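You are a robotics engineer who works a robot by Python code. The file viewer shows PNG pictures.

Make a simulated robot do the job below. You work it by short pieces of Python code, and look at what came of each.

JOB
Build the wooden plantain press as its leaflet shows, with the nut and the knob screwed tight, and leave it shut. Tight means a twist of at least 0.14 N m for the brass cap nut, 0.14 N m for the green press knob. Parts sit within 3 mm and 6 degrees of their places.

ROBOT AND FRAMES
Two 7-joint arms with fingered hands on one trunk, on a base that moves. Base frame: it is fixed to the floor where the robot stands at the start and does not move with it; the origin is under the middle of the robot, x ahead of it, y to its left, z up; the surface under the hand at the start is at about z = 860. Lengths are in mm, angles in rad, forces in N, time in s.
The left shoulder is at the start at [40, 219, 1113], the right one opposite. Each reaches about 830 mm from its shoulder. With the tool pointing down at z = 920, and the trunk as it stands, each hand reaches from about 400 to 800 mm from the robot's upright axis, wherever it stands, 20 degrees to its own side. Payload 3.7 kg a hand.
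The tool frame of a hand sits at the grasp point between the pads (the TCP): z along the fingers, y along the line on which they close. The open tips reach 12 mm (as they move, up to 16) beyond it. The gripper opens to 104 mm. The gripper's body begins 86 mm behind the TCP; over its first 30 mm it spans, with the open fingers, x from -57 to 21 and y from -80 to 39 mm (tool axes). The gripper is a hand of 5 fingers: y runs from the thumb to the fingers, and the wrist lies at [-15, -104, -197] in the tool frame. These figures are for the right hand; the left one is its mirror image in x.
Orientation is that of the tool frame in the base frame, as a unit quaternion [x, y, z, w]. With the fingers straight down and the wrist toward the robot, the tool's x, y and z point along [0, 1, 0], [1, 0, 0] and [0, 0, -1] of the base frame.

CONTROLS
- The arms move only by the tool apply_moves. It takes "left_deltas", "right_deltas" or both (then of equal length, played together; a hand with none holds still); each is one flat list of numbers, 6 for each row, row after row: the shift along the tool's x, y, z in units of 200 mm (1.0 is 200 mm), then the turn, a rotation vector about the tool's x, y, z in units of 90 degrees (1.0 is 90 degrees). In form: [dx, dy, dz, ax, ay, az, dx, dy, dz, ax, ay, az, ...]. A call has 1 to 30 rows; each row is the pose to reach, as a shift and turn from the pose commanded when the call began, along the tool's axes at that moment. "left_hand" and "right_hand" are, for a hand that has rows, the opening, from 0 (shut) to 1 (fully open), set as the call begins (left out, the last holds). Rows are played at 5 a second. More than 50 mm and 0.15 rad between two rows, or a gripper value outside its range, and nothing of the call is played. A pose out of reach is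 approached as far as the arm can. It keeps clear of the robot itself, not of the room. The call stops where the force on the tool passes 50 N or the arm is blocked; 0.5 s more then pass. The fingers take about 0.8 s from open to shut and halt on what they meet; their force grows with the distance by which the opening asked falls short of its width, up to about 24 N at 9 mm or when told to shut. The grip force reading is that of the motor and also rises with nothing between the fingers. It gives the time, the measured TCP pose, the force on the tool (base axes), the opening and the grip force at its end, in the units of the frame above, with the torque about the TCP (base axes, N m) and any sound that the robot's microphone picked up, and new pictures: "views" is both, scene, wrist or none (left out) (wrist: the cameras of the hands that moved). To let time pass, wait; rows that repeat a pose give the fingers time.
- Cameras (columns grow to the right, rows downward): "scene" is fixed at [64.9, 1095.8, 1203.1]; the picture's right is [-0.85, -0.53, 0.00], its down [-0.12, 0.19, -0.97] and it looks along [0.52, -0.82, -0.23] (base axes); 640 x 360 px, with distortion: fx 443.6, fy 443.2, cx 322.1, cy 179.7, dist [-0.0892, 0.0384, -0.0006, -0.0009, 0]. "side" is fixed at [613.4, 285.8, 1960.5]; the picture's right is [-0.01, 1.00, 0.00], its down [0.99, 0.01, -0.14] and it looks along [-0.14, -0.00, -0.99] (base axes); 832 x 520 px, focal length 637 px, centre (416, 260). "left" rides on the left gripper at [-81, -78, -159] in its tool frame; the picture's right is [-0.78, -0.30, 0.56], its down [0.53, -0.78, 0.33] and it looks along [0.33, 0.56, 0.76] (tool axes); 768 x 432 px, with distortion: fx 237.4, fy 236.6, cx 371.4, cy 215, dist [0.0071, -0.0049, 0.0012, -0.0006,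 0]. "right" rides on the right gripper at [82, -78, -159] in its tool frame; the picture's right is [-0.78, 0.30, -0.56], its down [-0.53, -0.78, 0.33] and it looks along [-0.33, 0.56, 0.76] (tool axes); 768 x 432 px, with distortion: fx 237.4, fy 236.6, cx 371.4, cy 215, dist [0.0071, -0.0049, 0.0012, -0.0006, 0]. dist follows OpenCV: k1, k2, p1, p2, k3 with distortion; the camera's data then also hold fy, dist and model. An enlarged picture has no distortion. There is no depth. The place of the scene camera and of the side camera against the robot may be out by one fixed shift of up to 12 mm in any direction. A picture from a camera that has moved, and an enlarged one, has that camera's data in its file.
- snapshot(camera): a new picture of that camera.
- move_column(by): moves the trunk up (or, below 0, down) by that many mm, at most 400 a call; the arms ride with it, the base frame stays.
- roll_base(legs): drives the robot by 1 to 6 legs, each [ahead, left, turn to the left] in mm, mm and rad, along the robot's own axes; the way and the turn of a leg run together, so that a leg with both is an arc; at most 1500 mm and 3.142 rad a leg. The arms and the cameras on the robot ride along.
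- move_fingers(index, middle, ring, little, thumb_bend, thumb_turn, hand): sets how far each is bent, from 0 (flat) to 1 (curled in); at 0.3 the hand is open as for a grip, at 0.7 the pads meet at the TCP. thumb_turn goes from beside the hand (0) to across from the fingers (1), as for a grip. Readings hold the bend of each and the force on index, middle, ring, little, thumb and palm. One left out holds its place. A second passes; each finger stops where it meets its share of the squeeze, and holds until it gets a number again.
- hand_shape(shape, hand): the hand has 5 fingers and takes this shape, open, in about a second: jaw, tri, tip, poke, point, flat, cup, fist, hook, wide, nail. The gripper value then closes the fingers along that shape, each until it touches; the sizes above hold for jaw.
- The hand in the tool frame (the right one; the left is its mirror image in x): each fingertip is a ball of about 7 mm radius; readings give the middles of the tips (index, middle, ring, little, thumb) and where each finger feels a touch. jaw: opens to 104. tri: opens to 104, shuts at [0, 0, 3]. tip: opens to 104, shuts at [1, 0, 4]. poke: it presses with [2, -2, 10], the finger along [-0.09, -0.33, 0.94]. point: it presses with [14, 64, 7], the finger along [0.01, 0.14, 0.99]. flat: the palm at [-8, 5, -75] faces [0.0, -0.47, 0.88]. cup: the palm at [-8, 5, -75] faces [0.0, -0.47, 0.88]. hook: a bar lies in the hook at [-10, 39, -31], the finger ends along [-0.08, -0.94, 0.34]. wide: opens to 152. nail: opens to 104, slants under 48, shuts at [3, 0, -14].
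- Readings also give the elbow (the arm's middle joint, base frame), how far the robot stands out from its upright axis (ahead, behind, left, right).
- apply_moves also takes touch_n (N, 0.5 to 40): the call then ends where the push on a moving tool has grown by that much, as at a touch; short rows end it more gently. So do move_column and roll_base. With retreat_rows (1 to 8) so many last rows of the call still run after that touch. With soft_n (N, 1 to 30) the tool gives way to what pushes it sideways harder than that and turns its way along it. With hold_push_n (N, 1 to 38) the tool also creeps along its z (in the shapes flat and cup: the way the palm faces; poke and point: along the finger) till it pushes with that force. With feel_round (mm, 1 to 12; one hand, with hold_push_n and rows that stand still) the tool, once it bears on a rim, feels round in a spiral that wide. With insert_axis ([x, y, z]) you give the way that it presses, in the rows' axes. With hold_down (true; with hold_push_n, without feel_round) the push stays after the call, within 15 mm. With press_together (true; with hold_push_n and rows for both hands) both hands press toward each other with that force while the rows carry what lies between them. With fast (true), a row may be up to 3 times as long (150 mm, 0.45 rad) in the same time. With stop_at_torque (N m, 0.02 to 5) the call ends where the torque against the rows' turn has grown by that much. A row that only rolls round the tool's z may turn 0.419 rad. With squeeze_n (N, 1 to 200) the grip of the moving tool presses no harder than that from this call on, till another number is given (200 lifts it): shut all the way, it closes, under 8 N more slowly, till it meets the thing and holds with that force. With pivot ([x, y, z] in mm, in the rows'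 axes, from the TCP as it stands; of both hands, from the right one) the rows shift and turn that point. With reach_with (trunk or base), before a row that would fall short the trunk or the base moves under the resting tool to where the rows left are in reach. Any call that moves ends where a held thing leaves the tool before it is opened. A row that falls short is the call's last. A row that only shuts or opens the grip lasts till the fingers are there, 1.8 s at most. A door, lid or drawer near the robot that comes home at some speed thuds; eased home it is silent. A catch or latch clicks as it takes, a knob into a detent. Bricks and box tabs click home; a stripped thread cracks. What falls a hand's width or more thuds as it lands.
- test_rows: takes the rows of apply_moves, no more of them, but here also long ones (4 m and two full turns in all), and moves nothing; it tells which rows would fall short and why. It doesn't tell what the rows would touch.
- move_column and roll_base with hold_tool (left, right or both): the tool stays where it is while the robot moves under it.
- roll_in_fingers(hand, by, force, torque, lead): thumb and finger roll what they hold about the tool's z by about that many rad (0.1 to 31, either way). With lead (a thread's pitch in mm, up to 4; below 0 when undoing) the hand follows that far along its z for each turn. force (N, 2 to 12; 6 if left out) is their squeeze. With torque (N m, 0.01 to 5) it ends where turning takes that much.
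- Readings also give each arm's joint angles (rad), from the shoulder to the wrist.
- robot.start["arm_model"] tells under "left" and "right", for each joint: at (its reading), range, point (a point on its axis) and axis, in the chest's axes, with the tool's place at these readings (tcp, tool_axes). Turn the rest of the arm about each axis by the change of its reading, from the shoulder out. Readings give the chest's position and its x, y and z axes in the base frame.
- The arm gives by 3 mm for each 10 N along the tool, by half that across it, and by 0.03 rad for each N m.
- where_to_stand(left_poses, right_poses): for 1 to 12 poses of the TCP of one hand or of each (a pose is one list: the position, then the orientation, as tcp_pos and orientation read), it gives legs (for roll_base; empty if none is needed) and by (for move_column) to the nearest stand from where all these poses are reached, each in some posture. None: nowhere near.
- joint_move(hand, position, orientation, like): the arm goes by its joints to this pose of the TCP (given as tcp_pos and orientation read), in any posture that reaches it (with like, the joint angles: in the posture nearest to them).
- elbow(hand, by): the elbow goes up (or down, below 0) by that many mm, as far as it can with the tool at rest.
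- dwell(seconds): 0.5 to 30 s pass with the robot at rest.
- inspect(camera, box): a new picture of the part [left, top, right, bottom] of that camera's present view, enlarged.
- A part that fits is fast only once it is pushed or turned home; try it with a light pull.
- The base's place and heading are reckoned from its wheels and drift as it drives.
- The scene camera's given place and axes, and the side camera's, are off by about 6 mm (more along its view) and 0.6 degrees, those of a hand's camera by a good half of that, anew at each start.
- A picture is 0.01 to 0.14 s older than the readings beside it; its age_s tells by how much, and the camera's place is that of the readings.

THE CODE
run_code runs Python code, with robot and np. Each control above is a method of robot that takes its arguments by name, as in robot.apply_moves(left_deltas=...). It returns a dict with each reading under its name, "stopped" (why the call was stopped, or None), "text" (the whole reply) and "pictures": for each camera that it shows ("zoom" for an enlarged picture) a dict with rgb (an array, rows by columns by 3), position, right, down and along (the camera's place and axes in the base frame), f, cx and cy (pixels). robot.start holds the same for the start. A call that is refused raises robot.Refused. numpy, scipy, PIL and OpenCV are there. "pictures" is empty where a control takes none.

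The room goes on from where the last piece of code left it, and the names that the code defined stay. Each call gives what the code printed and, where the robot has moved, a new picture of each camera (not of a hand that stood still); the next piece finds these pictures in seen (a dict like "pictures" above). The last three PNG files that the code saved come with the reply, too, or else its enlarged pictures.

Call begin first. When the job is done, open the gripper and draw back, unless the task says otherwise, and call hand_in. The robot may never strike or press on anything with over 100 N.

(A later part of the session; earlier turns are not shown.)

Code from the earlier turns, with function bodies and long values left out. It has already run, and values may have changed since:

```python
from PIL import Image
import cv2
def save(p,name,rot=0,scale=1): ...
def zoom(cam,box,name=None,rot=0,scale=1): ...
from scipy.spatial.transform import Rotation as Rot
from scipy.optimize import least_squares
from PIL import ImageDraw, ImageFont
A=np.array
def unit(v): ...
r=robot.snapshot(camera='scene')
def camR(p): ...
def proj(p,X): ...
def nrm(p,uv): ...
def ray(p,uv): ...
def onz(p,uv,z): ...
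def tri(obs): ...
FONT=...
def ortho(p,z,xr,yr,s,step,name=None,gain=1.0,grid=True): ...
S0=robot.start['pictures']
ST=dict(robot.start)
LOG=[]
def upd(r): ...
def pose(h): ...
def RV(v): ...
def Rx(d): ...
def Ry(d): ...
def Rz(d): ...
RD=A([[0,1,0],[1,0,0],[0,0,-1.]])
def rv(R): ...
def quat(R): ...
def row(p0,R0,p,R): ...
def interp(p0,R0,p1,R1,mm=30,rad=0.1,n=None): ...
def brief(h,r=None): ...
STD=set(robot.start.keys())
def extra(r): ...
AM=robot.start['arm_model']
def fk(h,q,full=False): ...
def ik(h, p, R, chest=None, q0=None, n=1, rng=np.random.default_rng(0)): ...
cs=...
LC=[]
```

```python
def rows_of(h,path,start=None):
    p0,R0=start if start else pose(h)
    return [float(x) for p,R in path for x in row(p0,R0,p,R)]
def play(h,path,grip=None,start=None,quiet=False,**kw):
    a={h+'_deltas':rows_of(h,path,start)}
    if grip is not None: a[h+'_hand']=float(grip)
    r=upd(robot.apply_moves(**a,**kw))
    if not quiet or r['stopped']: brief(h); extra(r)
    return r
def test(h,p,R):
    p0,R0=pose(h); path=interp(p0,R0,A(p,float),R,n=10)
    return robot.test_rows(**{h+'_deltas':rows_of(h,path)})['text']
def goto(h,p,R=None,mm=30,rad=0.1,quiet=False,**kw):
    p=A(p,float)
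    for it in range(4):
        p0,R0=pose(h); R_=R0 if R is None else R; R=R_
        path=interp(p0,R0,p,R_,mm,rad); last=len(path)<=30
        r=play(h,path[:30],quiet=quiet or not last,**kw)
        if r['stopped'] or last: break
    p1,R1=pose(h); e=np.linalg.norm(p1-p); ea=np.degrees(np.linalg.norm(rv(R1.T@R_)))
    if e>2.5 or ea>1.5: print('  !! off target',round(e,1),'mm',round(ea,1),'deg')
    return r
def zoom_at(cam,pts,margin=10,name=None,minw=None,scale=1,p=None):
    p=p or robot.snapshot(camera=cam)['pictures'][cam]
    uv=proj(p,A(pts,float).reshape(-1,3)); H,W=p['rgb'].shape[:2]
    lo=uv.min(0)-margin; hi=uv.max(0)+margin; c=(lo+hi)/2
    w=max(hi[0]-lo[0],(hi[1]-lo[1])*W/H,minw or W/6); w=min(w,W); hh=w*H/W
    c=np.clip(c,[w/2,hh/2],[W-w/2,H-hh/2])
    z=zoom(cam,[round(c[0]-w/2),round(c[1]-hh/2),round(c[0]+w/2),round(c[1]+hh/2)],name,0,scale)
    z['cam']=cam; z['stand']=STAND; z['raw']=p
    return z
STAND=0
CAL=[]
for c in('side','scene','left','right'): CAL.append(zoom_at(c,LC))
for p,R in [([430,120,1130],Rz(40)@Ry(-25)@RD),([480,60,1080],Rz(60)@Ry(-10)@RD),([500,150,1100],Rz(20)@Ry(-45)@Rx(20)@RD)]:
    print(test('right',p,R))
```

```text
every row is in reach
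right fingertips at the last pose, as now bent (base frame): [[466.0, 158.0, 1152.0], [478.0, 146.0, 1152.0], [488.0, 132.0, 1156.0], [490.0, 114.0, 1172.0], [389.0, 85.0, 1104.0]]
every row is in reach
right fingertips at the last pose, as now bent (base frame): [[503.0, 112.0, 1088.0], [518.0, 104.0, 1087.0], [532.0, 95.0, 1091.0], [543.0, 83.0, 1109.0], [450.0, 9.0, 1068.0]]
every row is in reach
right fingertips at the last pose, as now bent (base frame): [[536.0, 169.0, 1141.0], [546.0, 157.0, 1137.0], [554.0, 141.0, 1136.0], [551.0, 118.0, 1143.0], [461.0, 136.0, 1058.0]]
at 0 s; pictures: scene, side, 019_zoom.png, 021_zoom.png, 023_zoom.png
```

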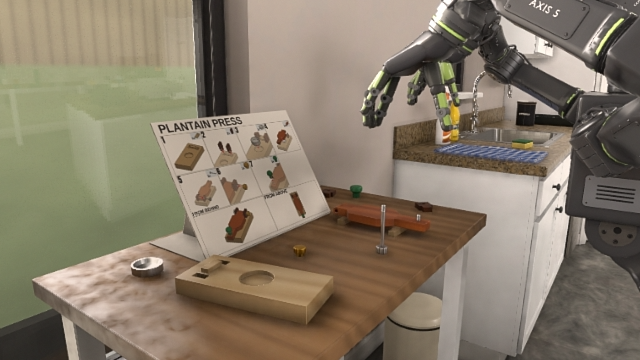

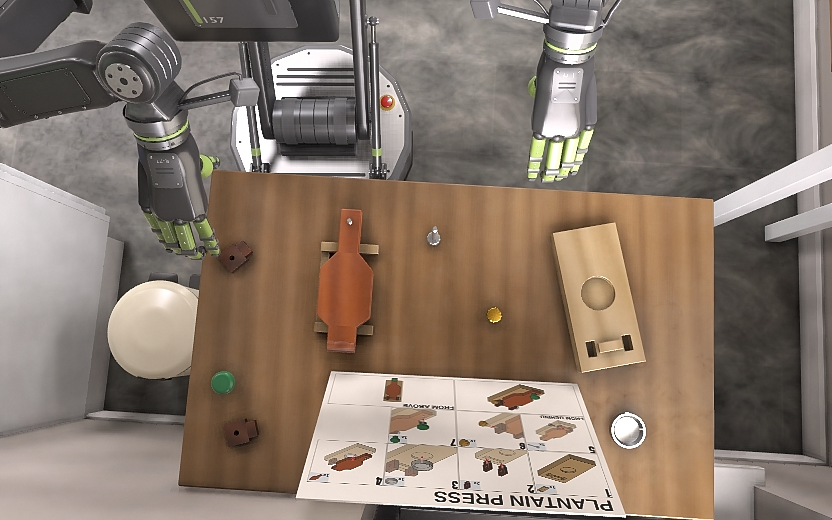

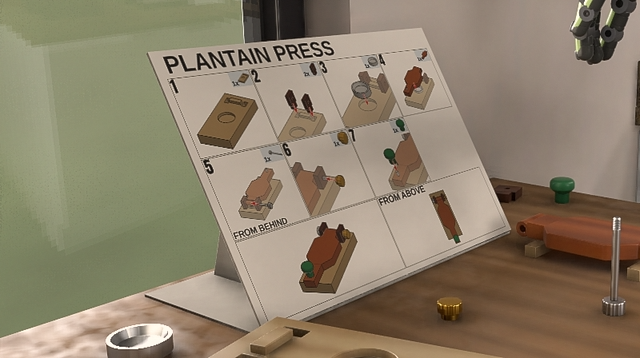

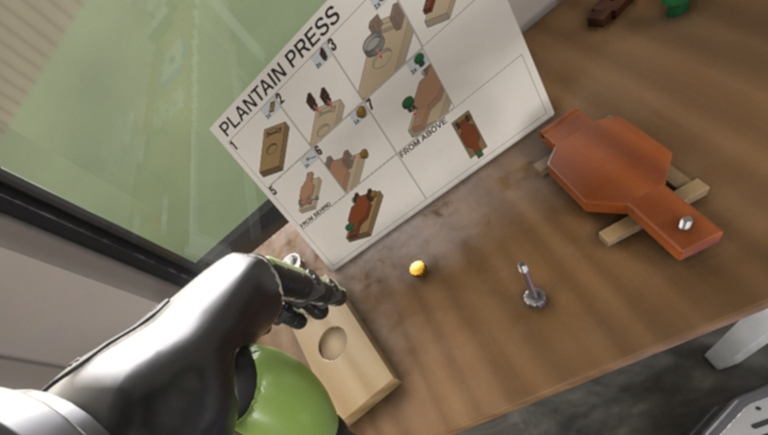

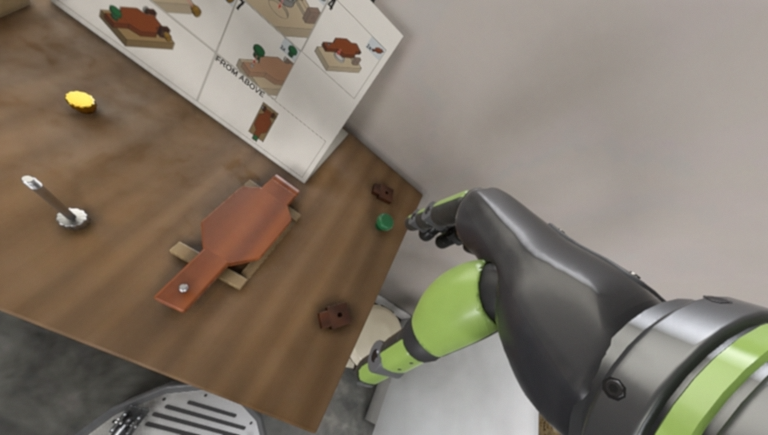

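```python
for i,(p,R) in enumerate([([430,120,1130],Rz(40)@Ry(-25)@RD),([480,60,1080],Rz(60)@Ry(-10)@RD),([500,150,1100],Rz(20)@Ry(-45)@Rx(20)@RD)]):
    goto('right',p,R); CAL.append(zoom_at('right',LC,name='abc'[i]+'.png'))
    print(ST['right_joint angles'],ST['robot x, y, heading'],ST['chest position'])
```

```text
right t 2.9 p [ 429.9  119.2 1129.4] z [ 0.33  0.27 -0.91] y [0.7  0.58 0.42] F [-0.7, 0.0, 0.9] M [-0.01, -0.01, -0.04] open 103.7 gf 0.1 ff [0.0, 0.1, 0.0, 0.0, 0.0, 0.0] stop None
   >> right joints allow a turn about the tool's z of: [6.283, -0.524]
[1.857, 0.3, -1.325, 1.981, -2.143, 1.222, -1.995] [-1.0, 1.2, -0.001] [2.2, 2.2, 1111.7]
right t 4.4 p [ 480.    58.4 1081.1] z [ 0.08  0.15 -0.99] y [0.48 0.86 0.17] F [0.0, 0.4, 0.4] M [0.01, 0.0, -0.05] open 103.7 gf 0.0 ff [0.0, 0.1, 0.1, 0.0, 0.0, 0.0] stop None
   >> right joints allow a turn about the tool's z of: [2.793, 0.0]
[1.728, 0.424, -1.304, 1.677, -1.581, 1.082, -2.875] [-1.0, 1.2, -0.001] [2.7, 1.8, 1111.7]
right t 7.0 p [ 500.5  151.  1101.3] z [ 0.51  0.54 -0.67] y [0.67 0.24 0.7 ] F [0.7, -0.6, -0.5] M [0.02, 0.02, 0.02] open 103.7 gf 0.1 ff [0.0, 0.0, 0.1, 0.1, 0.0, 0.0] stop None
   >> right joints allow a turn about the tool's z of: [5.411, 0.0]
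[1.85, 0.274, -1.7, 1.957, -2.869, 1.019, -1.229] [-1.0, 1.2, -0.001] [2.4, 2.0, 1111.2]
at 7 s; pictures: scene, right, side, a.png, b.png, c.png
```

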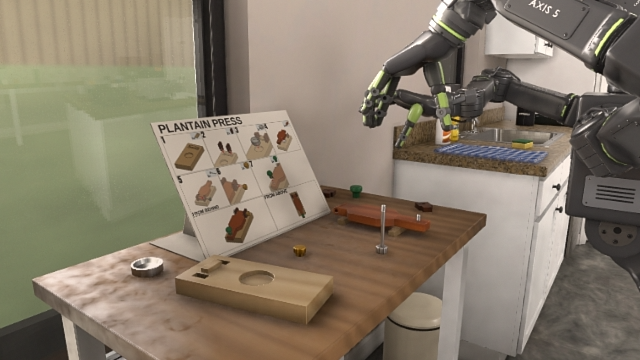

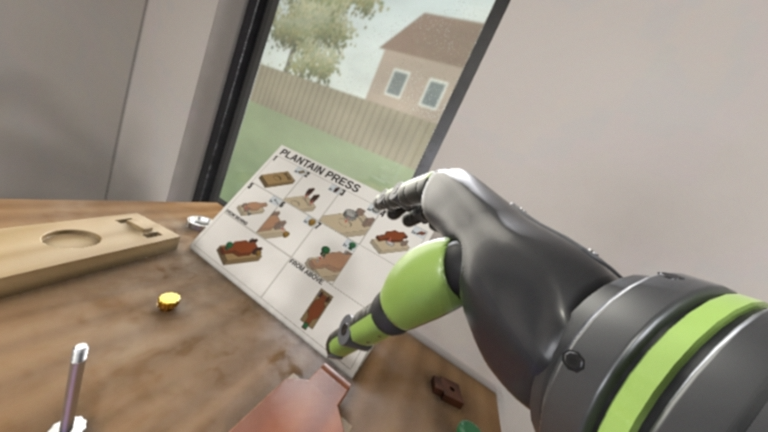

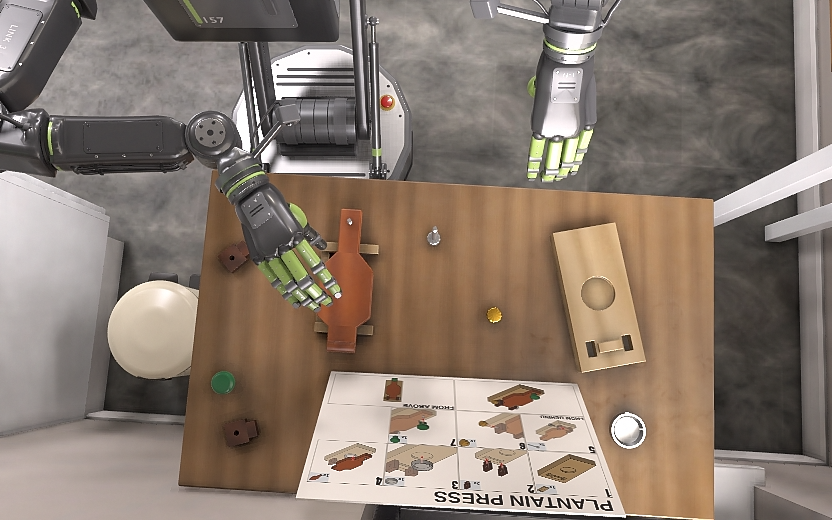

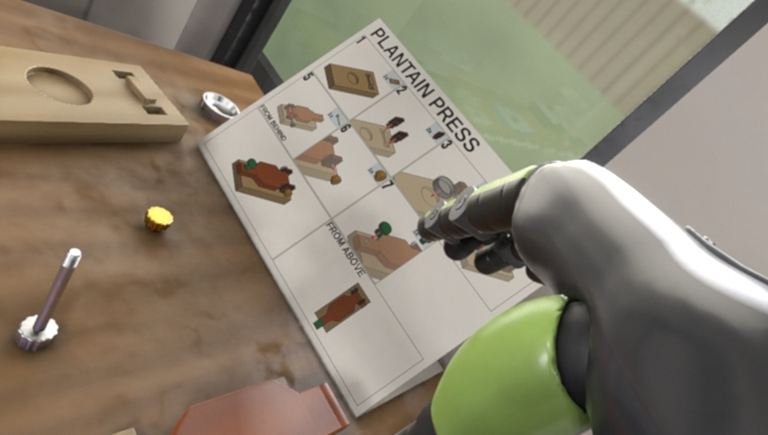

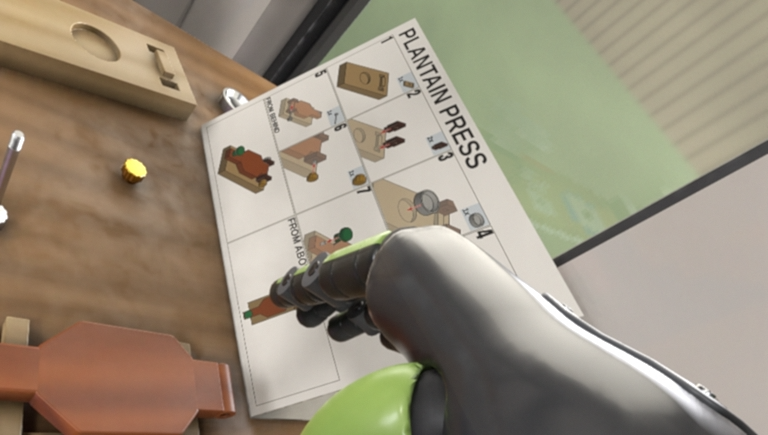

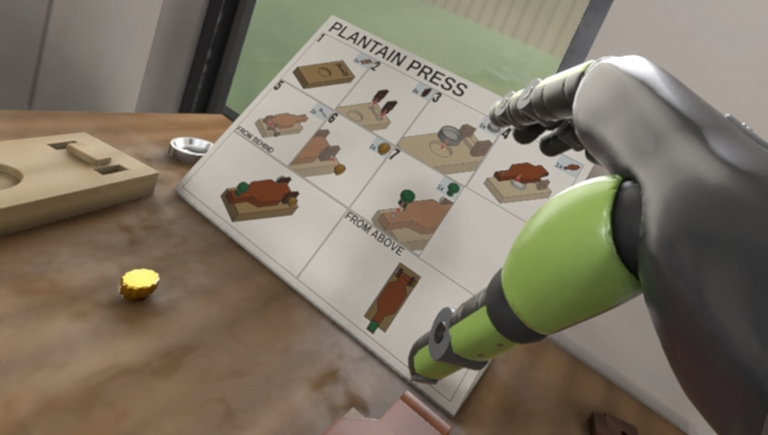

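```python
for i,(h,p,R) in enumerate([('right',[520,200,1100],Rz(-10)@Ry(-35)@RD),('right',[450,20,1120],Rz(15)@Ry(-15)@RD),('left',[480,480,1100],Rz(-10)@Ry(-25)@RD),('left',[500,560,1060],Rz(-50)@Ry(-15)@RD),('left',[520,420,1080],Rz(10)@Ry(-45)@Rx(-20)@RD),('left',[420,450,1120],Rz(-25)@Ry(-15)@Rx(15)@RD)]):
    t=test(h,p,R)
    if not t.startswith('every'): print(t); continue
    goto(h,p,R); CAL.append(zoom_at(h,LC,name='abc'[i%3]+'.png'))
    print(ST[h+'_joint angles'],ST['robot x, y, heading'],ST['chest position'])
```

```text
right t 9.1 p [ 519.2  198.6 1099.8] z [ 0.57 -0.08 -0.82] y [ 0.81 -0.14  0.58] F [0.0, 0.4, 0.0] M [0.02, 0.01, 0.0] open 103.7 gf 0.1 ff [0.0, 0.1, 0.0, 0.0, 0.1, 0.0] stop None
   >> right joints allow a turn about the tool's z of: [0.0, -1.396]
[1.979, -0.38, -1.672, 1.246, -2.37, 1.691, -1.396] [-1.0, 1.2, -0.001] [0.2, 4.7, 1111.6]
right t 10.9 p [ 449.6   18.2 1119.7] z [ 0.26  0.07 -0.96] y [0.93 0.25 0.27] F [-0.4, -0.7, 0.5] M [0.02, 0.0, 0.03] open 103.7 gf 0.0 ff [0.0, 0.1, 0.0, 0.0, 0.0, 0.0] stop None
   >> right joints allow a turn about the tool's z of: [5.585, -0.873]
[1.993, 0.41, -1.417, 2.005, -1.983, 1.494, -1.77] [-1.0, 1.2, -0.001] [0.4, 0.8, 1112.9]
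left t 13.2 p [ 482.3  480.1 1099.9] z [ 0.41 -0.07 -0.91] y [ 0.89 -0.16  0.42] F [-0.1, 0.5, -0.3] M [-0.02, -0.01, 0.01] open 103.7 gf 0.1 ff [0.0, 0.0, 0.0, 0.0, 0.0, 0.0] stop None
   >> left joints allow a turn about the tool's z of: [1.571, -3.316]
[0.946, 1.674, -0.593, 1.738, 1.763, -0.831, -0.075] [-1.0, 1.2, -0.001] [1.8, 1.0, 1112.2]
left t 15.3 p [ 498.6  559.7 1060.1] z [ 0.17 -0.2  -0.97] y [ 0.62 -0.74  0.26] F [0.4, -1.1, 0.2] M [-0.01, -0.05, 0.0] open 103.7 gf 0.1 ff [0.0, 0.0, 0.0, 0.0, 0.0, 0.1] stop None
   >> left joints allow a turn about the tool's z of: [0.0, -3.316]
[1.628, 1.012, -0.658, 0.408, 1.618, -1.845, -1.328] [-1.0, 1.2, -0.001] [2.2, 1.8, 1113.1]
left t 18.0 p [ 521.   419.8 1081.1] z [ 0.71 -0.21 -0.67] y [0.7  0.13 0.7 ] F [-0.6, 0.0, -0.4] M [0.02, 0.0, -0.01] open 103.7 gf 0.0 ff [0.1, 0.1, 0.0, 0.0, 0.0, 0.0] stop None
   >> left joints allow a turn about the tool's z of: [0.175, -0.349]
[0.23, 1.951, -0.438, 2.011, 2.543, 0.272, -0.426] [-1.0, 1.2, -0.001] [0.9, 1.6, 1111.8]
left t 20.0 p [ 418.3  451.7 1119.5] z [ 0.34  0.13 -0.93] y [ 0.87 -0.42  0.26] F [0.2, -0.4, 0.3] M [0.0, -0.04, 0.01] open 103.7 gf 0.1 ff [0.0, 0.0, 0.0, 0.1, 0.1, 0.0] stop None
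   >> left joints allow a turn about the tool's z of: [2.793, -0.349]
[0.482, 2.208, -0.408, 1.918, 2.334, -0.592, -0.552] [-1.0, 1.2, -0.001] [0.8, 2.9, 1112.9]
at 20 s; pictures: scene, right, left, side, a.png, b.png, c.png
```

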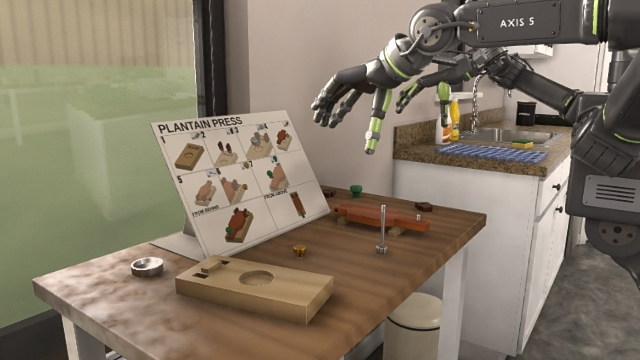

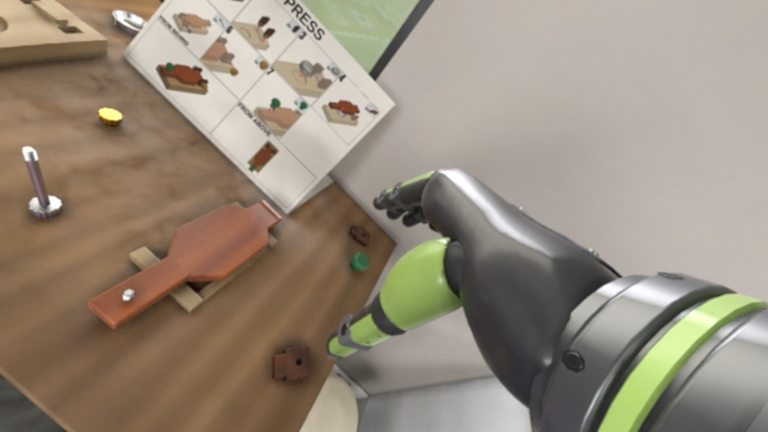

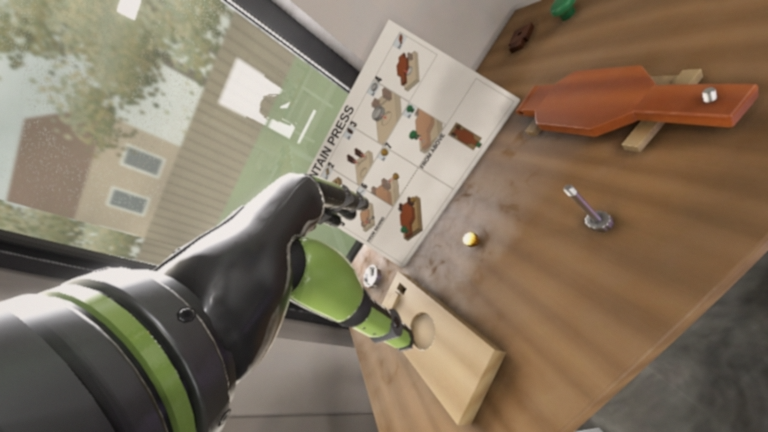

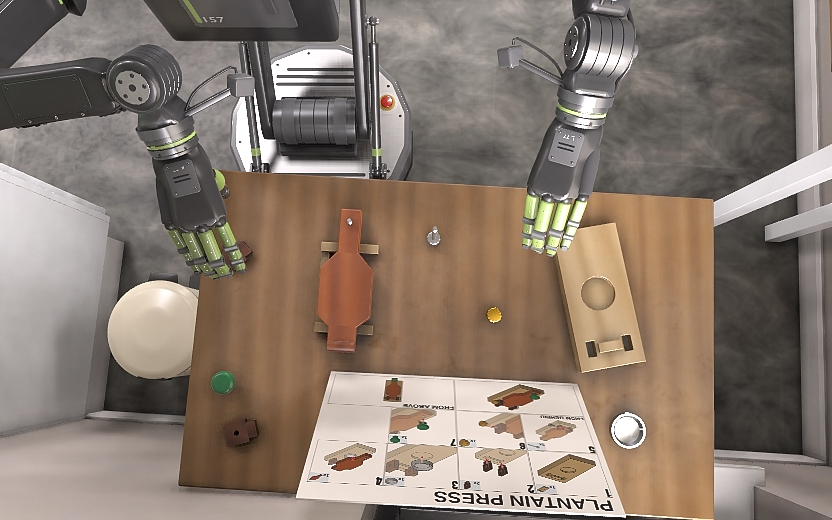

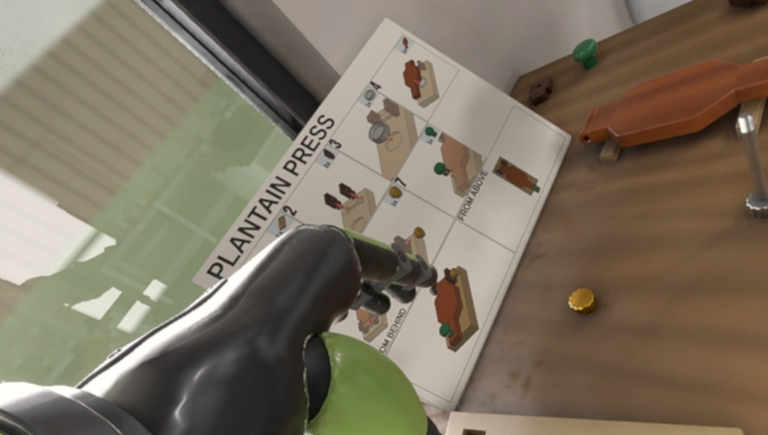

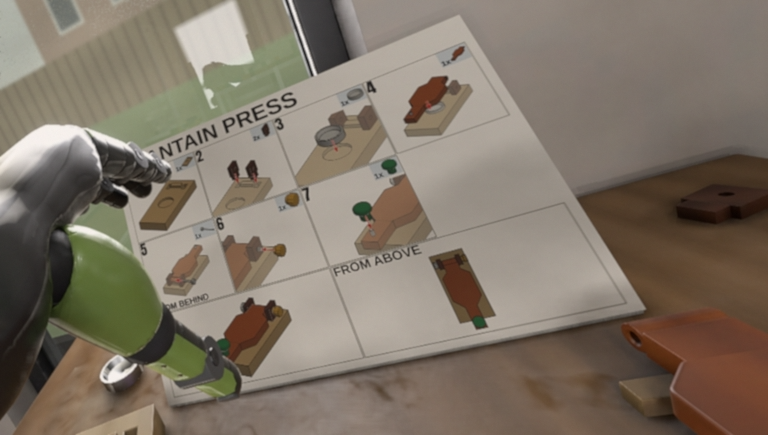

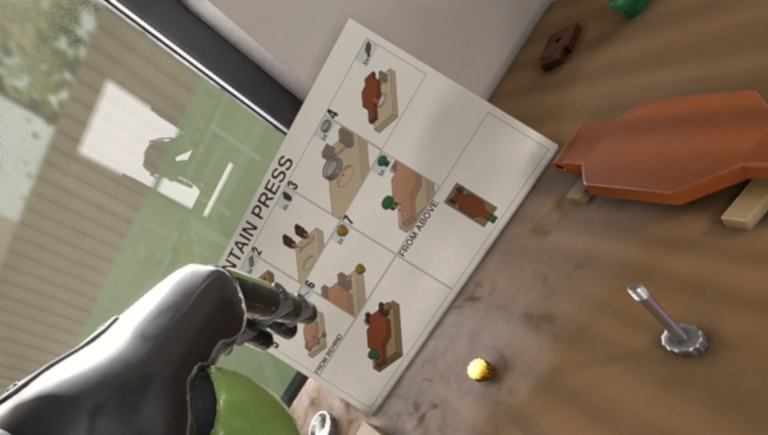

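```python
COR={c:np.zeros(6) for c in('side','scene','left','right')}
DRIFT={0:np.zeros(4)}   # robot frame -> world: x,y,z,yaw
def fix(p,cam=None,cor=None,drift=None):
    cam=cam or p['cam']; c=COR[cam] if cor is None else cor
    R=camR(p); q=dict(p); pos=p['position']+R@c[:3]; R=R@RV(c[3:])
    if cam in('left','right'):
        d=DRIFT[p.get('stand',STAND)] if drift is None else drift
        Z=RV([0,0,d[3]]); pos=Z@pos+d[:3]; R=Z@R
    q['position']=pos; q['right'],q['down'],q['along']=R.T; q['cam']=cam
    return q
def plane_img(p,O,ex,ey,W,H,s):
    a,b=np.meshgrid(np.arange(0,W,1/s),np.arange(0,H,1/s))
    uv=proj(p,O+a[...,None]*ex+b[...,None]*ey).astype(np.float32)
    return cv2.remap(p['rgb'],uv[...,0]-.5,uv[...,1]-.5,cv2.INTER_CUBIC)
def frame_from(LC):
    ex=unit(LC[1]-LC[0]+LC[2]-LC[3]); ey=LC[3]-LC[0]+LC[2]-LC[1]; ey=unit(ey-ex*(ey@ex))
    return np.mean(LC,0)-ex*240-ey*180,ex,ey
O,ex,ey=frame_from(LC)
def bp(im):
    g=cv2.cvtColor(im,cv2.COLOR_RGB2GRAY).astype(np.float32); g=np.log(g+20)
    return cv2.GaussianBlur(g,(0,0),1.5)-cv2.GaussianBlur(g,(0,0),8)
def match(ref,im,pts,r=28,sr=50,thr=0.7):
    out={}
    for i,(x,y) in enumerate(pts):
        T=ref[y-r:y+r+1,x-r:x+r+1]; x0=max(0,x-r-sr); y0=max(0,y-r-sr)
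        S=im[y0:y+r+sr+1,x0:x+r+sr+1]
        m=cv2.matchTemplate(S,T,cv2.TM_CCOEFF_NORMED); _,v,_,(a,b)=cv2.minMaxLoc(m)
        if v<thr or a in(0,m.shape[1]-1) or b in(0,m.shape[0]-1): continue
        da=.5*(m[b,a-1]-m[b,a+1])/(m[b,a-1]-2*v+m[b,a+1]); db=.5*(m[b-1,a]-m[b+1,a])/(m[b-1,a]-2*v+m[b+1,a])
        out[i]=A([x0+a+da+r,y0+b+db+r])
    if len(out)>=6:
        ks=list(out); Hh,inl=cv2.findHomography(A([pts[k] for k in ks],float),A([out[k] for k in ks]),cv2.RANSAC,1.2)
        out={k:out[k] for k,o in zip(ks,inl.ravel()) if o}
    else: out={}
    return out
def calib(sr):
    global O,ex,ey,REF,RPTS,RX,PL
    ims=[plane_img(fix(p),O,ex,ey,480,360,2) for p in CAL]
    ref=bp(ims[0]); mask=np.zeros(ref.shape,np.uint8); mask[100:630,100:860]=1
    pts=cv2.goodFeaturesToTrack(ref,70,0.02,30,mask=mask,blockSize=21).reshape(-1,2).astype(int)
    obs=[]
    for p,im in zip(CAL,ims):
        m=match(ref,bp(im),pts,sr=sr); ks=list(m)
        if not ks: obs.append(None); continue
        ab=A([m[k] for k in ks])/2; obs.append((ks,proj(fix(p),O+ab[:,:1]*ex+ab[:,1:]*ey)))
    print([0 if o is None else len(o[0]) for o in obs])
    ruv=proj(fix(CAL[0]),O+pts[:,:1]/2*ex+pts[:,1:]/2*ey); n0=np.cross(ex,ey); C0=O+ex*240+ey*180
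    cams=list(COR)
    def unpack(x):
        cor={c:x[6*i:6*i+6]*[1,1,1,.001,.001,.001] for i,c in enumerate(cams)}
        n=unit(n0+ex*x[24]*.001+ey*x[25]*.001); C=C0+n0*x[26]
        s=fix(CAL[0],cor=cor['side']); d=ray(s,ruv); X=s['position']+d*(((C-s['position'])@n)/(d@n))[:,None]
        return cor,n,C,X
    def f(x,rep=False):
        cor,n,C,X=unpack(x); res=[]
        for j,(p,o) in enumerate(zip(CAL,obs)):
            if j==0 or o is None: continue
            c=cor[p['cam']]; e6=x[27+6*j:33+6*j]
            if p['cam'] in('left','right'): c=c+e6*[1,1,1,.001,.001,.001]
            q=fix(p,cor=c); e=(proj(q,X[o[0]])-o[1]); res.append(e.ravel()/0.4)
            if rep: print(p['cam'],len(o[0]),round(float(np.sqrt((e**2).mean())),2),e6)
        res.append(x[27:]/np.tile([.2,.2,.2,.5,.5,.5],len(CAL)))
        res.append(x[:24]/A([12,12,15,10,10,10]*2+[4,4,4,6,6,6]*2))
        return np.concatenate(res)
    x0=np.r_[np.concatenate([COR[c]/[1,1,1,.001,.001,.001] for c in cams]),np.zeros(3+6*len(CAL))]
    s=least_squares(f,x0,loss='soft_l1'); f(s.x,True); cor,n,C,X=unpack(s.x)
    sd=np.sqrt(np.diag(np.linalg.inv(s.jac.T@s.jac)))
    for i,c in enumerate(cams): COR[c]=cor[c]; print(c,s.x[6*i:6*i+6],sd[6*i:6*i+6])
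    ex=unit(ex-n*(ex@n)); ey=np.cross(n,ex); O=C-ex*240-ey*180; print('n',n,'C',C)
    return ims
ims=calib(50); ims=calib(15)
Image.fromarray(np.vstack([np.hstack([cv2.resize(i,(320,240)) for i in (ims+ims[:3])[k*4:k*4+4]]) for k in range(4)])).save('a.png')
```

```text
[70, 69, 43, 19, 48, 45, 59, 56, 51, 57, 43, 58, 51]
scene 69 0.08 [-0.  0. -0.  0.  0.  0.]
left 43 0.18 [-0.27 -0.02 -0.09  0.21 -4.65 -0.27]
right 19 0.17 [-0.02 -0.12 -0.03  0.35  0.02  0.02]
right 48 0.17 [-0.07 -0.14 -0.02  0.43 -0.24 -0.04]
right 45 0.17 [-0.07  0.11 -0.04 -0.29 -0.29 -0.23]
right 59 0.19 [ 0.09  0.25  0.23 -1.9   1.61 -0.12]
right 56 0.19 [ 0.02 -0.17 -0.13  1.19 -0.06 -0.07]
right 51 0.19 [ 0.05  0.1   0.06 -0.41  0.05  1.08]
left 57 0.18 [ 0.04  0.1   0.07 -0.18  0.04  2.49]
left 43 0.18 [ 0.09 -0.34  0.11  0.39  0.36  0.24]
left 58 0.21 [-0.02 -0.04 -0.    0.1  -0.13 -0.07]
left 51 0.18 [ 0.05  0.19 -0.09 -0.67  0.39 -0.52]
side [-11.48  -4.44  -8.94   2.69   0.26   4.2 ] [1.08 1.07 1.22 1.07 1.11 1.13]
scene [ -0.47 -12.24  -1.2    0.99  -1.66  -3.6 ] [1.81 1.61 1.69 1.48 1.65 1.46]
left [-1.79 -1.19 -3.79  5.38  2.28  7.14] [0.59 0.75 0.47 1.11 1.28 1.13]
right [-0.41 -0.11  6.66  4.67  2.22  5.82] [0.57 0.62 0.44 0.93 0.9  1.08]
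n [ 0.86 -0.04 -0.5 ] C [729.52 339.75 987.77]
[70, 69, 46, 16, 40, 45, 59, 61, 51, 55, 38, 56, 52]
scene 69 0.07 [ 0. -0.  0. -0.  0.  0.]
left 46 0.17 [-0.21 -0.04 -0.05  0.26 -4.69 -0.17]
right 16 0.2 [ 0.05 -0.05 -0.05  0.25  0.06  0.12]
right 40 0.18 [-0.07 -0.12  0.01  0.44 -0.24 -0.02]
right 45 0.2 [-0.06  0.11 -0.05 -0.2  -0.17 -0.54]
right 59 0.2 [ 0.08  0.24  0.18 -1.78  1.32 -0.04]
right 61 0.2 [-0.01 -0.17 -0.12  1.38 -0.16 -0.1 ]
right 51 0.19 [ 0.01  0.04  0.07 -0.43  0.02  0.83]
left 55 0.17 [ 0.03  0.14  0.   -0.29  0.02  2.82]
left 38 0.18 [ 0.12 -0.39  0.12  0.78  0.42  0.14]
left 56 0.2 [-0.02 -0.03  0.02  0.04 -0.03 -0.15]
left 52 0.18 [ 0.04  0.17 -0.09 -0.74  0.23 -0.35]
side [-11.51  -4.78  -8.76   2.56   0.03   3.29] [1.1  1.08 1.27 1.09 1.13 1.21]
scene [  0.21 -12.63  -0.58   0.86  -2.16  -4.04] [1.92 1.62 1.73 1.49 1.75 1.49]
left [-2.51 -1.14 -3.68  5.59  3.94  6.63] [0.64 0.76 0.48 1.18 1.34 1.14]
right [0.11 0.12 6.76 5.33 1.29 5.48] [0.58 0.62 0.44 0.96 0.91 1.1 ]
n [ 0.86 -0.04 -0.5 ] C [729.2  339.77 987.96]
at 20 s; pictures: a.png
```

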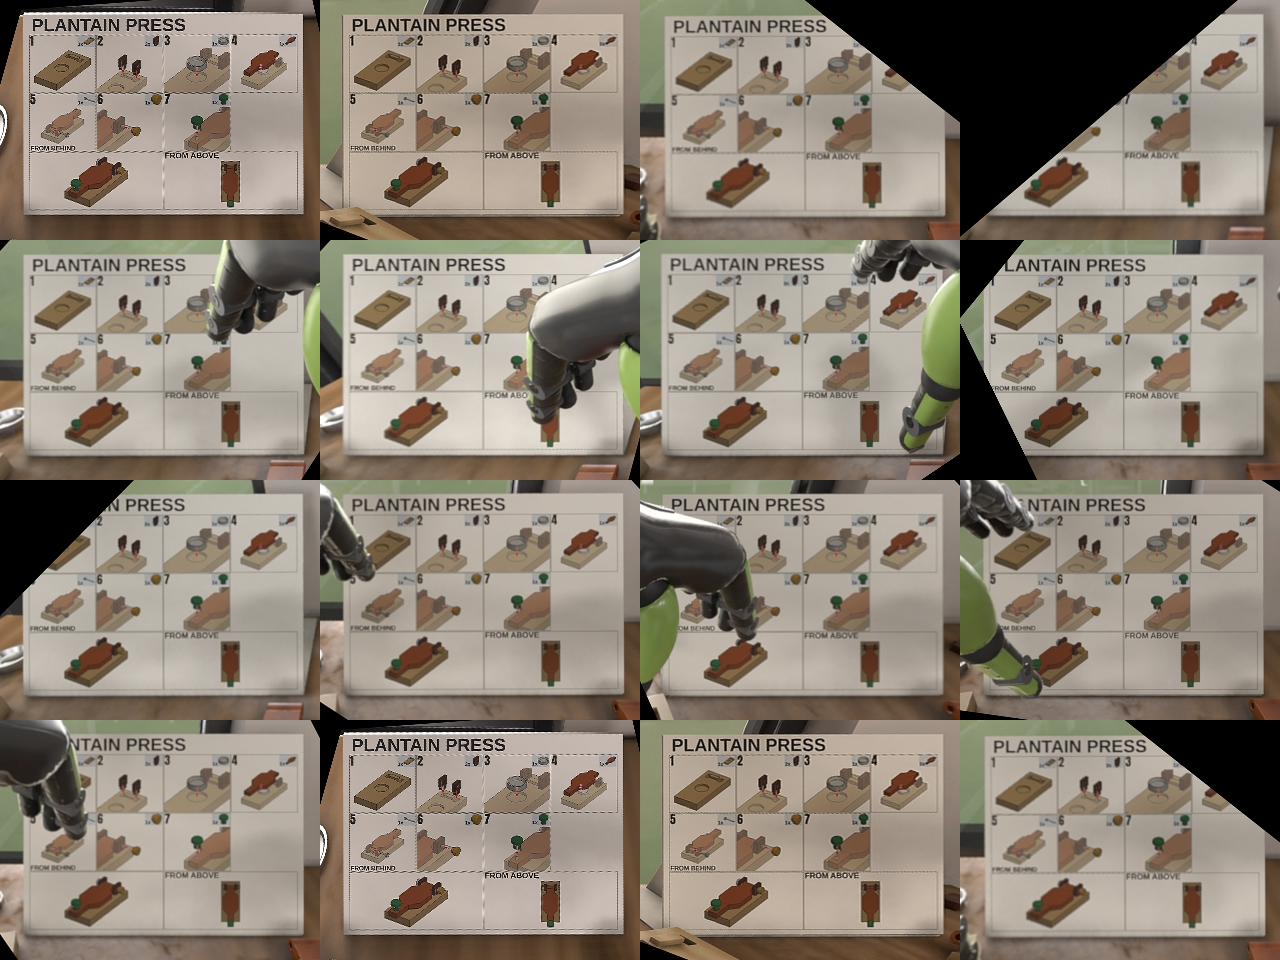

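```python
import inspect as _i
PRI=[.5,.5,.5,1.5,1.5,1.5]
def calib2(sr=15):
    global O,ex,ey
    ims=[plane_img(fix(p),O,ex,ey,480,360,2) for p in CAL]
    ref=bp(ims[0]); mask=np.zeros(ref.shape,np.uint8); mask[60:630,60:880]=1
    pts=cv2.goodFeaturesToTrack(ref,90,0.02,26,mask=mask,blockSize=21).reshape(-1,2).astype(int)
    obs=[]
    for p,im in zip(CAL,ims):
        m=match(ref,bp(im),pts,r=22,sr=sr); ks=list(m)
        ab=A([m[k] for k in ks])/2; obs.append((ks,proj(fix(p),O+ab[:,:1]*ex+ab[:,1:]*ey)))
    ruv=proj(fix(CAL[0]),O+pts[:,:1]/2*ex+pts[:,1:]/2*ey); n0=np.cross(ex,ey); C0=O+ex*240+ey*180
    cams=list(COR); K=A([1,1,1,.001,.001,.001])
    def unpack(x):
        cor={c:x[6*i:6*i+6]*K for i,c in enumerate(cams)}
        n=unit(n0+ex*x[24]*.001+ey*x[25]*.001); C=C0+n0*x[26]
        s=fix(CAL[0],cor=cor['side']); d=ray(s,ruv); X=s['position']+d*(((C-s['position'])@n)/(d@n))[:,None]
        return cor,n,C,X
    def f(x,rep=False):
        cor,n,C,X=unpack(x); res=[]
        for j,(p,o) in enumerate(zip(CAL,obs)):
            if j==0: continue
            c=cor[p['cam']]; e6=x[27+6*j:33+6*j]
            if p['cam'] in('left','right'): c=c+e6*K
            q=fix(p,cor=c); e=(proj(q,X[o[0]])-o[1]); res.append(e.ravel()/0.3)
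            if rep: print(p['cam'],len(o[0]),round(float(np.sqrt((e**2).mean())),2),e6)
        res.append(x[27:]/np.tile(PRI,len(CAL)))
        res.append(x[:24]/A([12,12,15,10,10,10]*2+[3,3,4,6,6,6]*2))
        return np.concatenate(res)
    x0=np.r_[np.concatenate([COR[c]/K for c in cams]),np.zeros(3+6*len(CAL))]
    s=least_squares(f,x0); f(s.x,True); cor,n,C,X=unpack(s.x)
    sd=np.sqrt(np.diag(np.linalg.inv(s.jac.T@s.jac)))
    for i,c in enumerate(cams): COR[c]=cor[c]; print(c,s.x[6*i:6*i+6],sd[6*i:6*i+6])
    ex=unit(ex-n*(ex@n)); ey=np.cross(n,ex); O=C-ex*240-ey*180; print('n',n,'C',C)
calib2()
def ticks(z,name,scale=1.5,marks=None,gain=1.0,lines=None):
    im=Image.fromarray((255*(z['rgb']/255.)**(1/gain)).astype(np.uint8)); im=im.resize((int(im.width*scale),int(im.height*scale)),Image.LANCZOS); d=ImageDraw.Draw(im,'RGBA')
    if marks is not None:
        for u,v in proj(z,A(marks,float).reshape(-1,3))*scale: d.ellipse([u-2,v-2,u+2,v+2],outline=(255,0,0))
    for L in (lines or []):
        d.line([tuple(x) for x in proj(z,A(L,float))*scale],fill=(0,255,255,170))
    z['sc']=scale
    if name: im.save(name)
    return im
def look(cam,pts,name=None,margin=8,scale=1.5,gain=1.0,minw=None,**kw):
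    p=robot.snapshot(camera=cam)['pictures'][cam]; p['cam']=cam; p['stand']=STAND
    z=fix(zoom_at(cam,pts,margin,None,minw,p=fix(p)))
    ticks(z,name,scale,gain=gain,**kw); return z
def T(*a):  # T(pic,u,v,pic,u,v..) in shown pixels
    return tri([(a[i],A([a[i+1],a[i+2]])/a[i]['sc']) for i in range(0,len(a),3)])
def Z(z,u,v,h): return onz(z,A([u,v])/z['sc'],h)
bpts=[[635,665,885],[650,555,885],[395,620,885],[412,515,860]]
za=look('side',bpts,'a.png'); zb=look('scene',bpts,'b.png')
```

```text
scene 89 0.07 [-0.  0. -0. -0.  0. -0.]
left 65 0.15 [-0.43  0.1  -0.3   0.22 -2.66 -0.66]
right 20 0.2 [-0.21 -0.37  0.09  0.6   1.02  0.82]
right 65 0.16 [-0.11 -0.32 -0.04  0.31 -0.53 -0.28]
right 62 0.15 [-0.08  0.59 -0.17 -0.34 -0.14 -1.22]
right 75 0.16 [ 0.04  0.41  0.6  -1.51  0.53 -0.  ]
right 75 0.19 [ 0.12 -0.44 -0.35  1.71 -0.59 -0.92]
right 59 0.19 [ 0.23  0.12 -0.04 -0.48 -0.16  1.83]
left 66 0.17 [ 0.34  0.13  0.3  -0.18 -0.1   2.48]
left 56 0.15 [ 0.28 -0.45  0.52  0.86  1.22  0.49]
left 68 0.19 [-0.49 -0.2  -0.31 -0.12 -0.01 -0.5 ]
left 57 0.16 [ 0.24  0.43 -0.27 -0.42  1.64 -1.52]
side [ -9.44  -4.77 -10.94   2.61  -1.78   2.32] [1.19 1.19 1.64 1.25 1.27 1.35]
scene [  0.47 -10.28  -3.16   2.64  -2.84  -5.26] [1.66 1.6  2.16 1.41 1.53 1.36]
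left [-1.84  0.07 -3.96  5.79  1.41  4.67] [0.68 0.92 0.74 1.46 1.44 1.43]
right [-0.42 -0.27  6.19  4.78  2.04  3.5 ] [0.64 0.76 0.68 1.32 1.31 1.38]
n [ 0.86 -0.04 -0.5 ] C [729.81 339.74 987.6 ]
at 20 s; pictures: a.png, b.png
```

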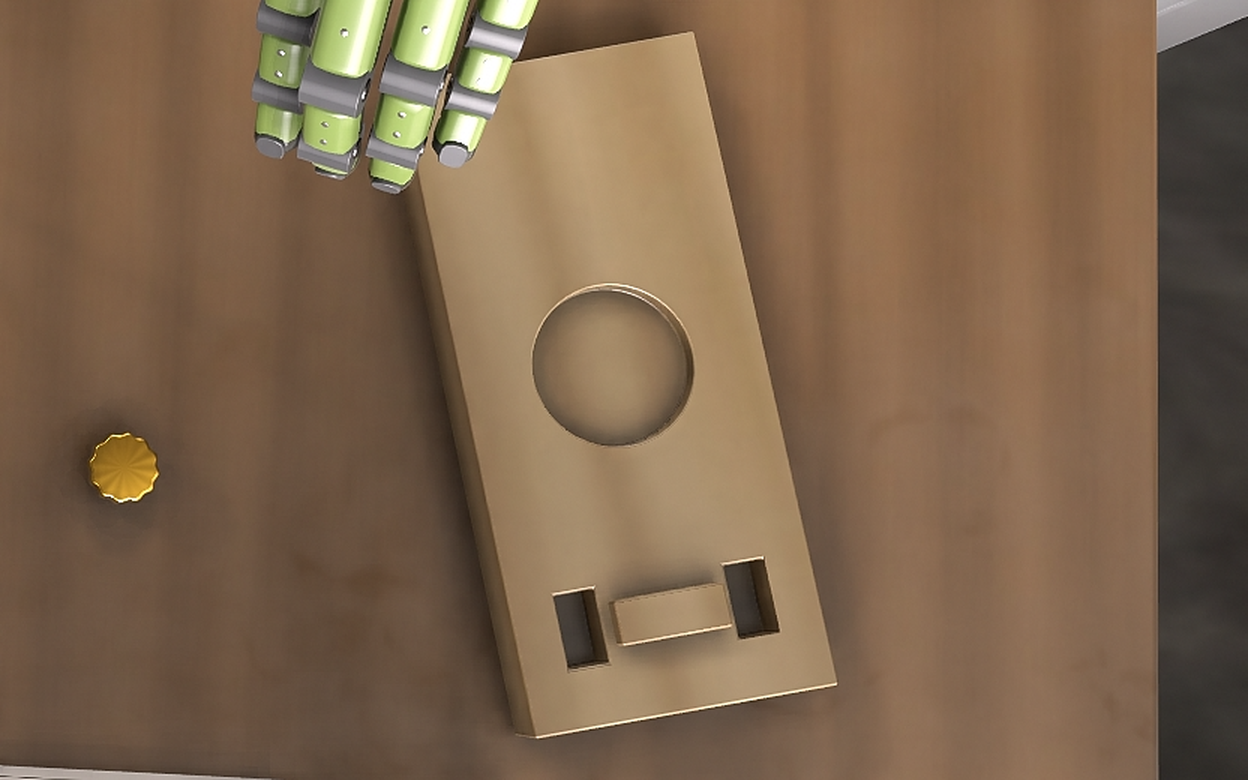

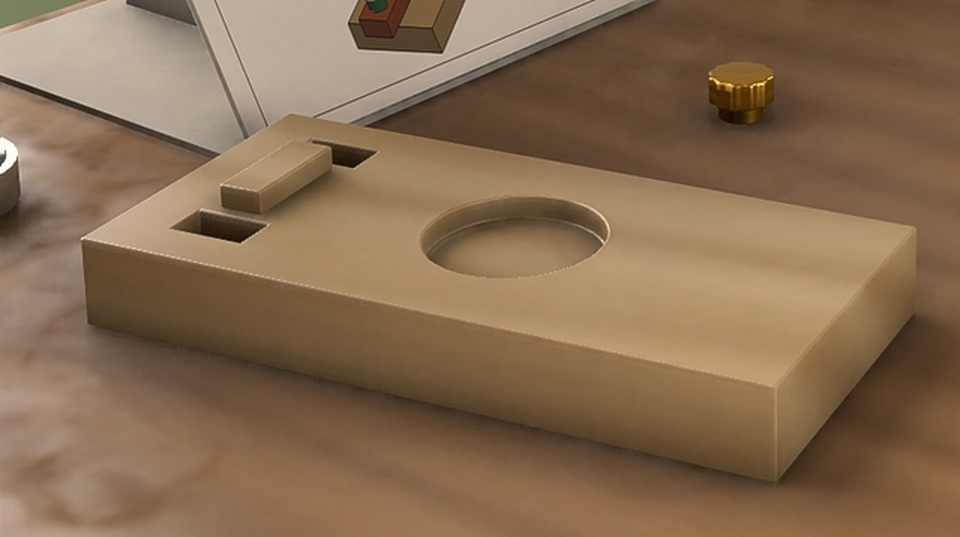

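```python
for n,a in dict(FL=(837,684,81,238),FR=(537,738,292,113),NL=(694,32,777,388),m1=(779,632,171,228),m2=(764,557,240,243),m3=(722,563,269,224),m4=(739,639,202,209),m5=(594,586,354,168),m6=(553,593,378,151),r1=(731,627,221,185),r2=(722,583,260,193),r3=(614,602,331,146),r4=(623,645,296,139),nut=(125,467,742,73)).items():
    print(n,*T(za,a[0],a[1],zb,a[2],a[3]))
def hgt(z,u,v,X):  # height of a pixel on the vertical line through X
    d=ray(z,A([u,v])/z['sc']); t=((A(X)[:2]-z['position'][:2])@d[:2])/(d[:2]@d[:2]); return z['position']+d*t
print(hgt(zb,777,483,T(za,694,32,zb,777,388)[0]),hgt(zb,88,324,T(za,837,684,zb,81,238)[0]))
goto('right',[430,-120,1150],RD)
goto('left',[330,470,1150],Ry(-10)@RD)
pts=[[630,160,900],[370,160,900],[425,310,975],[425,310,860]]
zc=look('side',pts,'a.png'); zd=look('scene',pts,'b.png')
```

```text
FL [629.09 659.48 889.19] [0.11, 0.11]
FR [647.99 551.7  889.17] [0.45, 0.45]
NL [392.59 617.75 889.31] [0.28, 0.28]
m1 [610.74 639.49 889.38] [0.01, 0.01]
m2 [584.16 635.25 889.48] [0.01, 0.01]
m3 [586.54 620.38 889.35] [0.27, 0.27]
m4 [613.08 624.86 889.61] [0.25, 0.25]
m5 [594.77 574.21 889.31] [0.14, 0.14]
m6 [597.47 559.59 889.43] [0.37, 0.37]
r1 [608.94 619.88 897.09] [0.14, 0.14]
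r2 [593.56 617.4  897.16] [0.02, 0.02]
r3 [600.45 578.78 897.61] [0.08, 0.08]
r4 [615.19 581.09 897.56] [0.4, 0.4]
nut [551.96 408.36 877.26] [0.14, 0.14]
[392.45 617.65 860.08] [629.1  659.49 859.58]
right t 21.5 p [ 432.2 -118.9 1150.6] z [ 0.01  0.01 -1.  ] y [1.   0.   0.01] F [0.0, -1.3, -0.3] M [0.03, 0.0, 0.03] open 103.7 gf 0.1 ff [0.1, 0.1, 0.0, 0.1, 0.1, 0.0] stop None
   >> right joints allow a turn about the tool's z of: [2.094, -0.873]
  !! off target 2.5 mm 0.5 deg
left t 23.0 p [ 332.4  469.4 1149.2] z [ 0.18 -0.01 -0.98] y [ 0.98 -0.    0.18] F [0.9, 0.0, -0.4] M [-0.01, -0.01, 0.02] open 103.7 gf 0.1 ff [0.0, 0.0, 0.0, 0.1, 0.0, 0.1] stop None
   >> left joints allow a turn about the tool's z of: [2.618, -3.142]
  !! off target 2.6 mm 0.5 deg
at 23 s; pictures: scene, right, left, side, a.png, b.png
```

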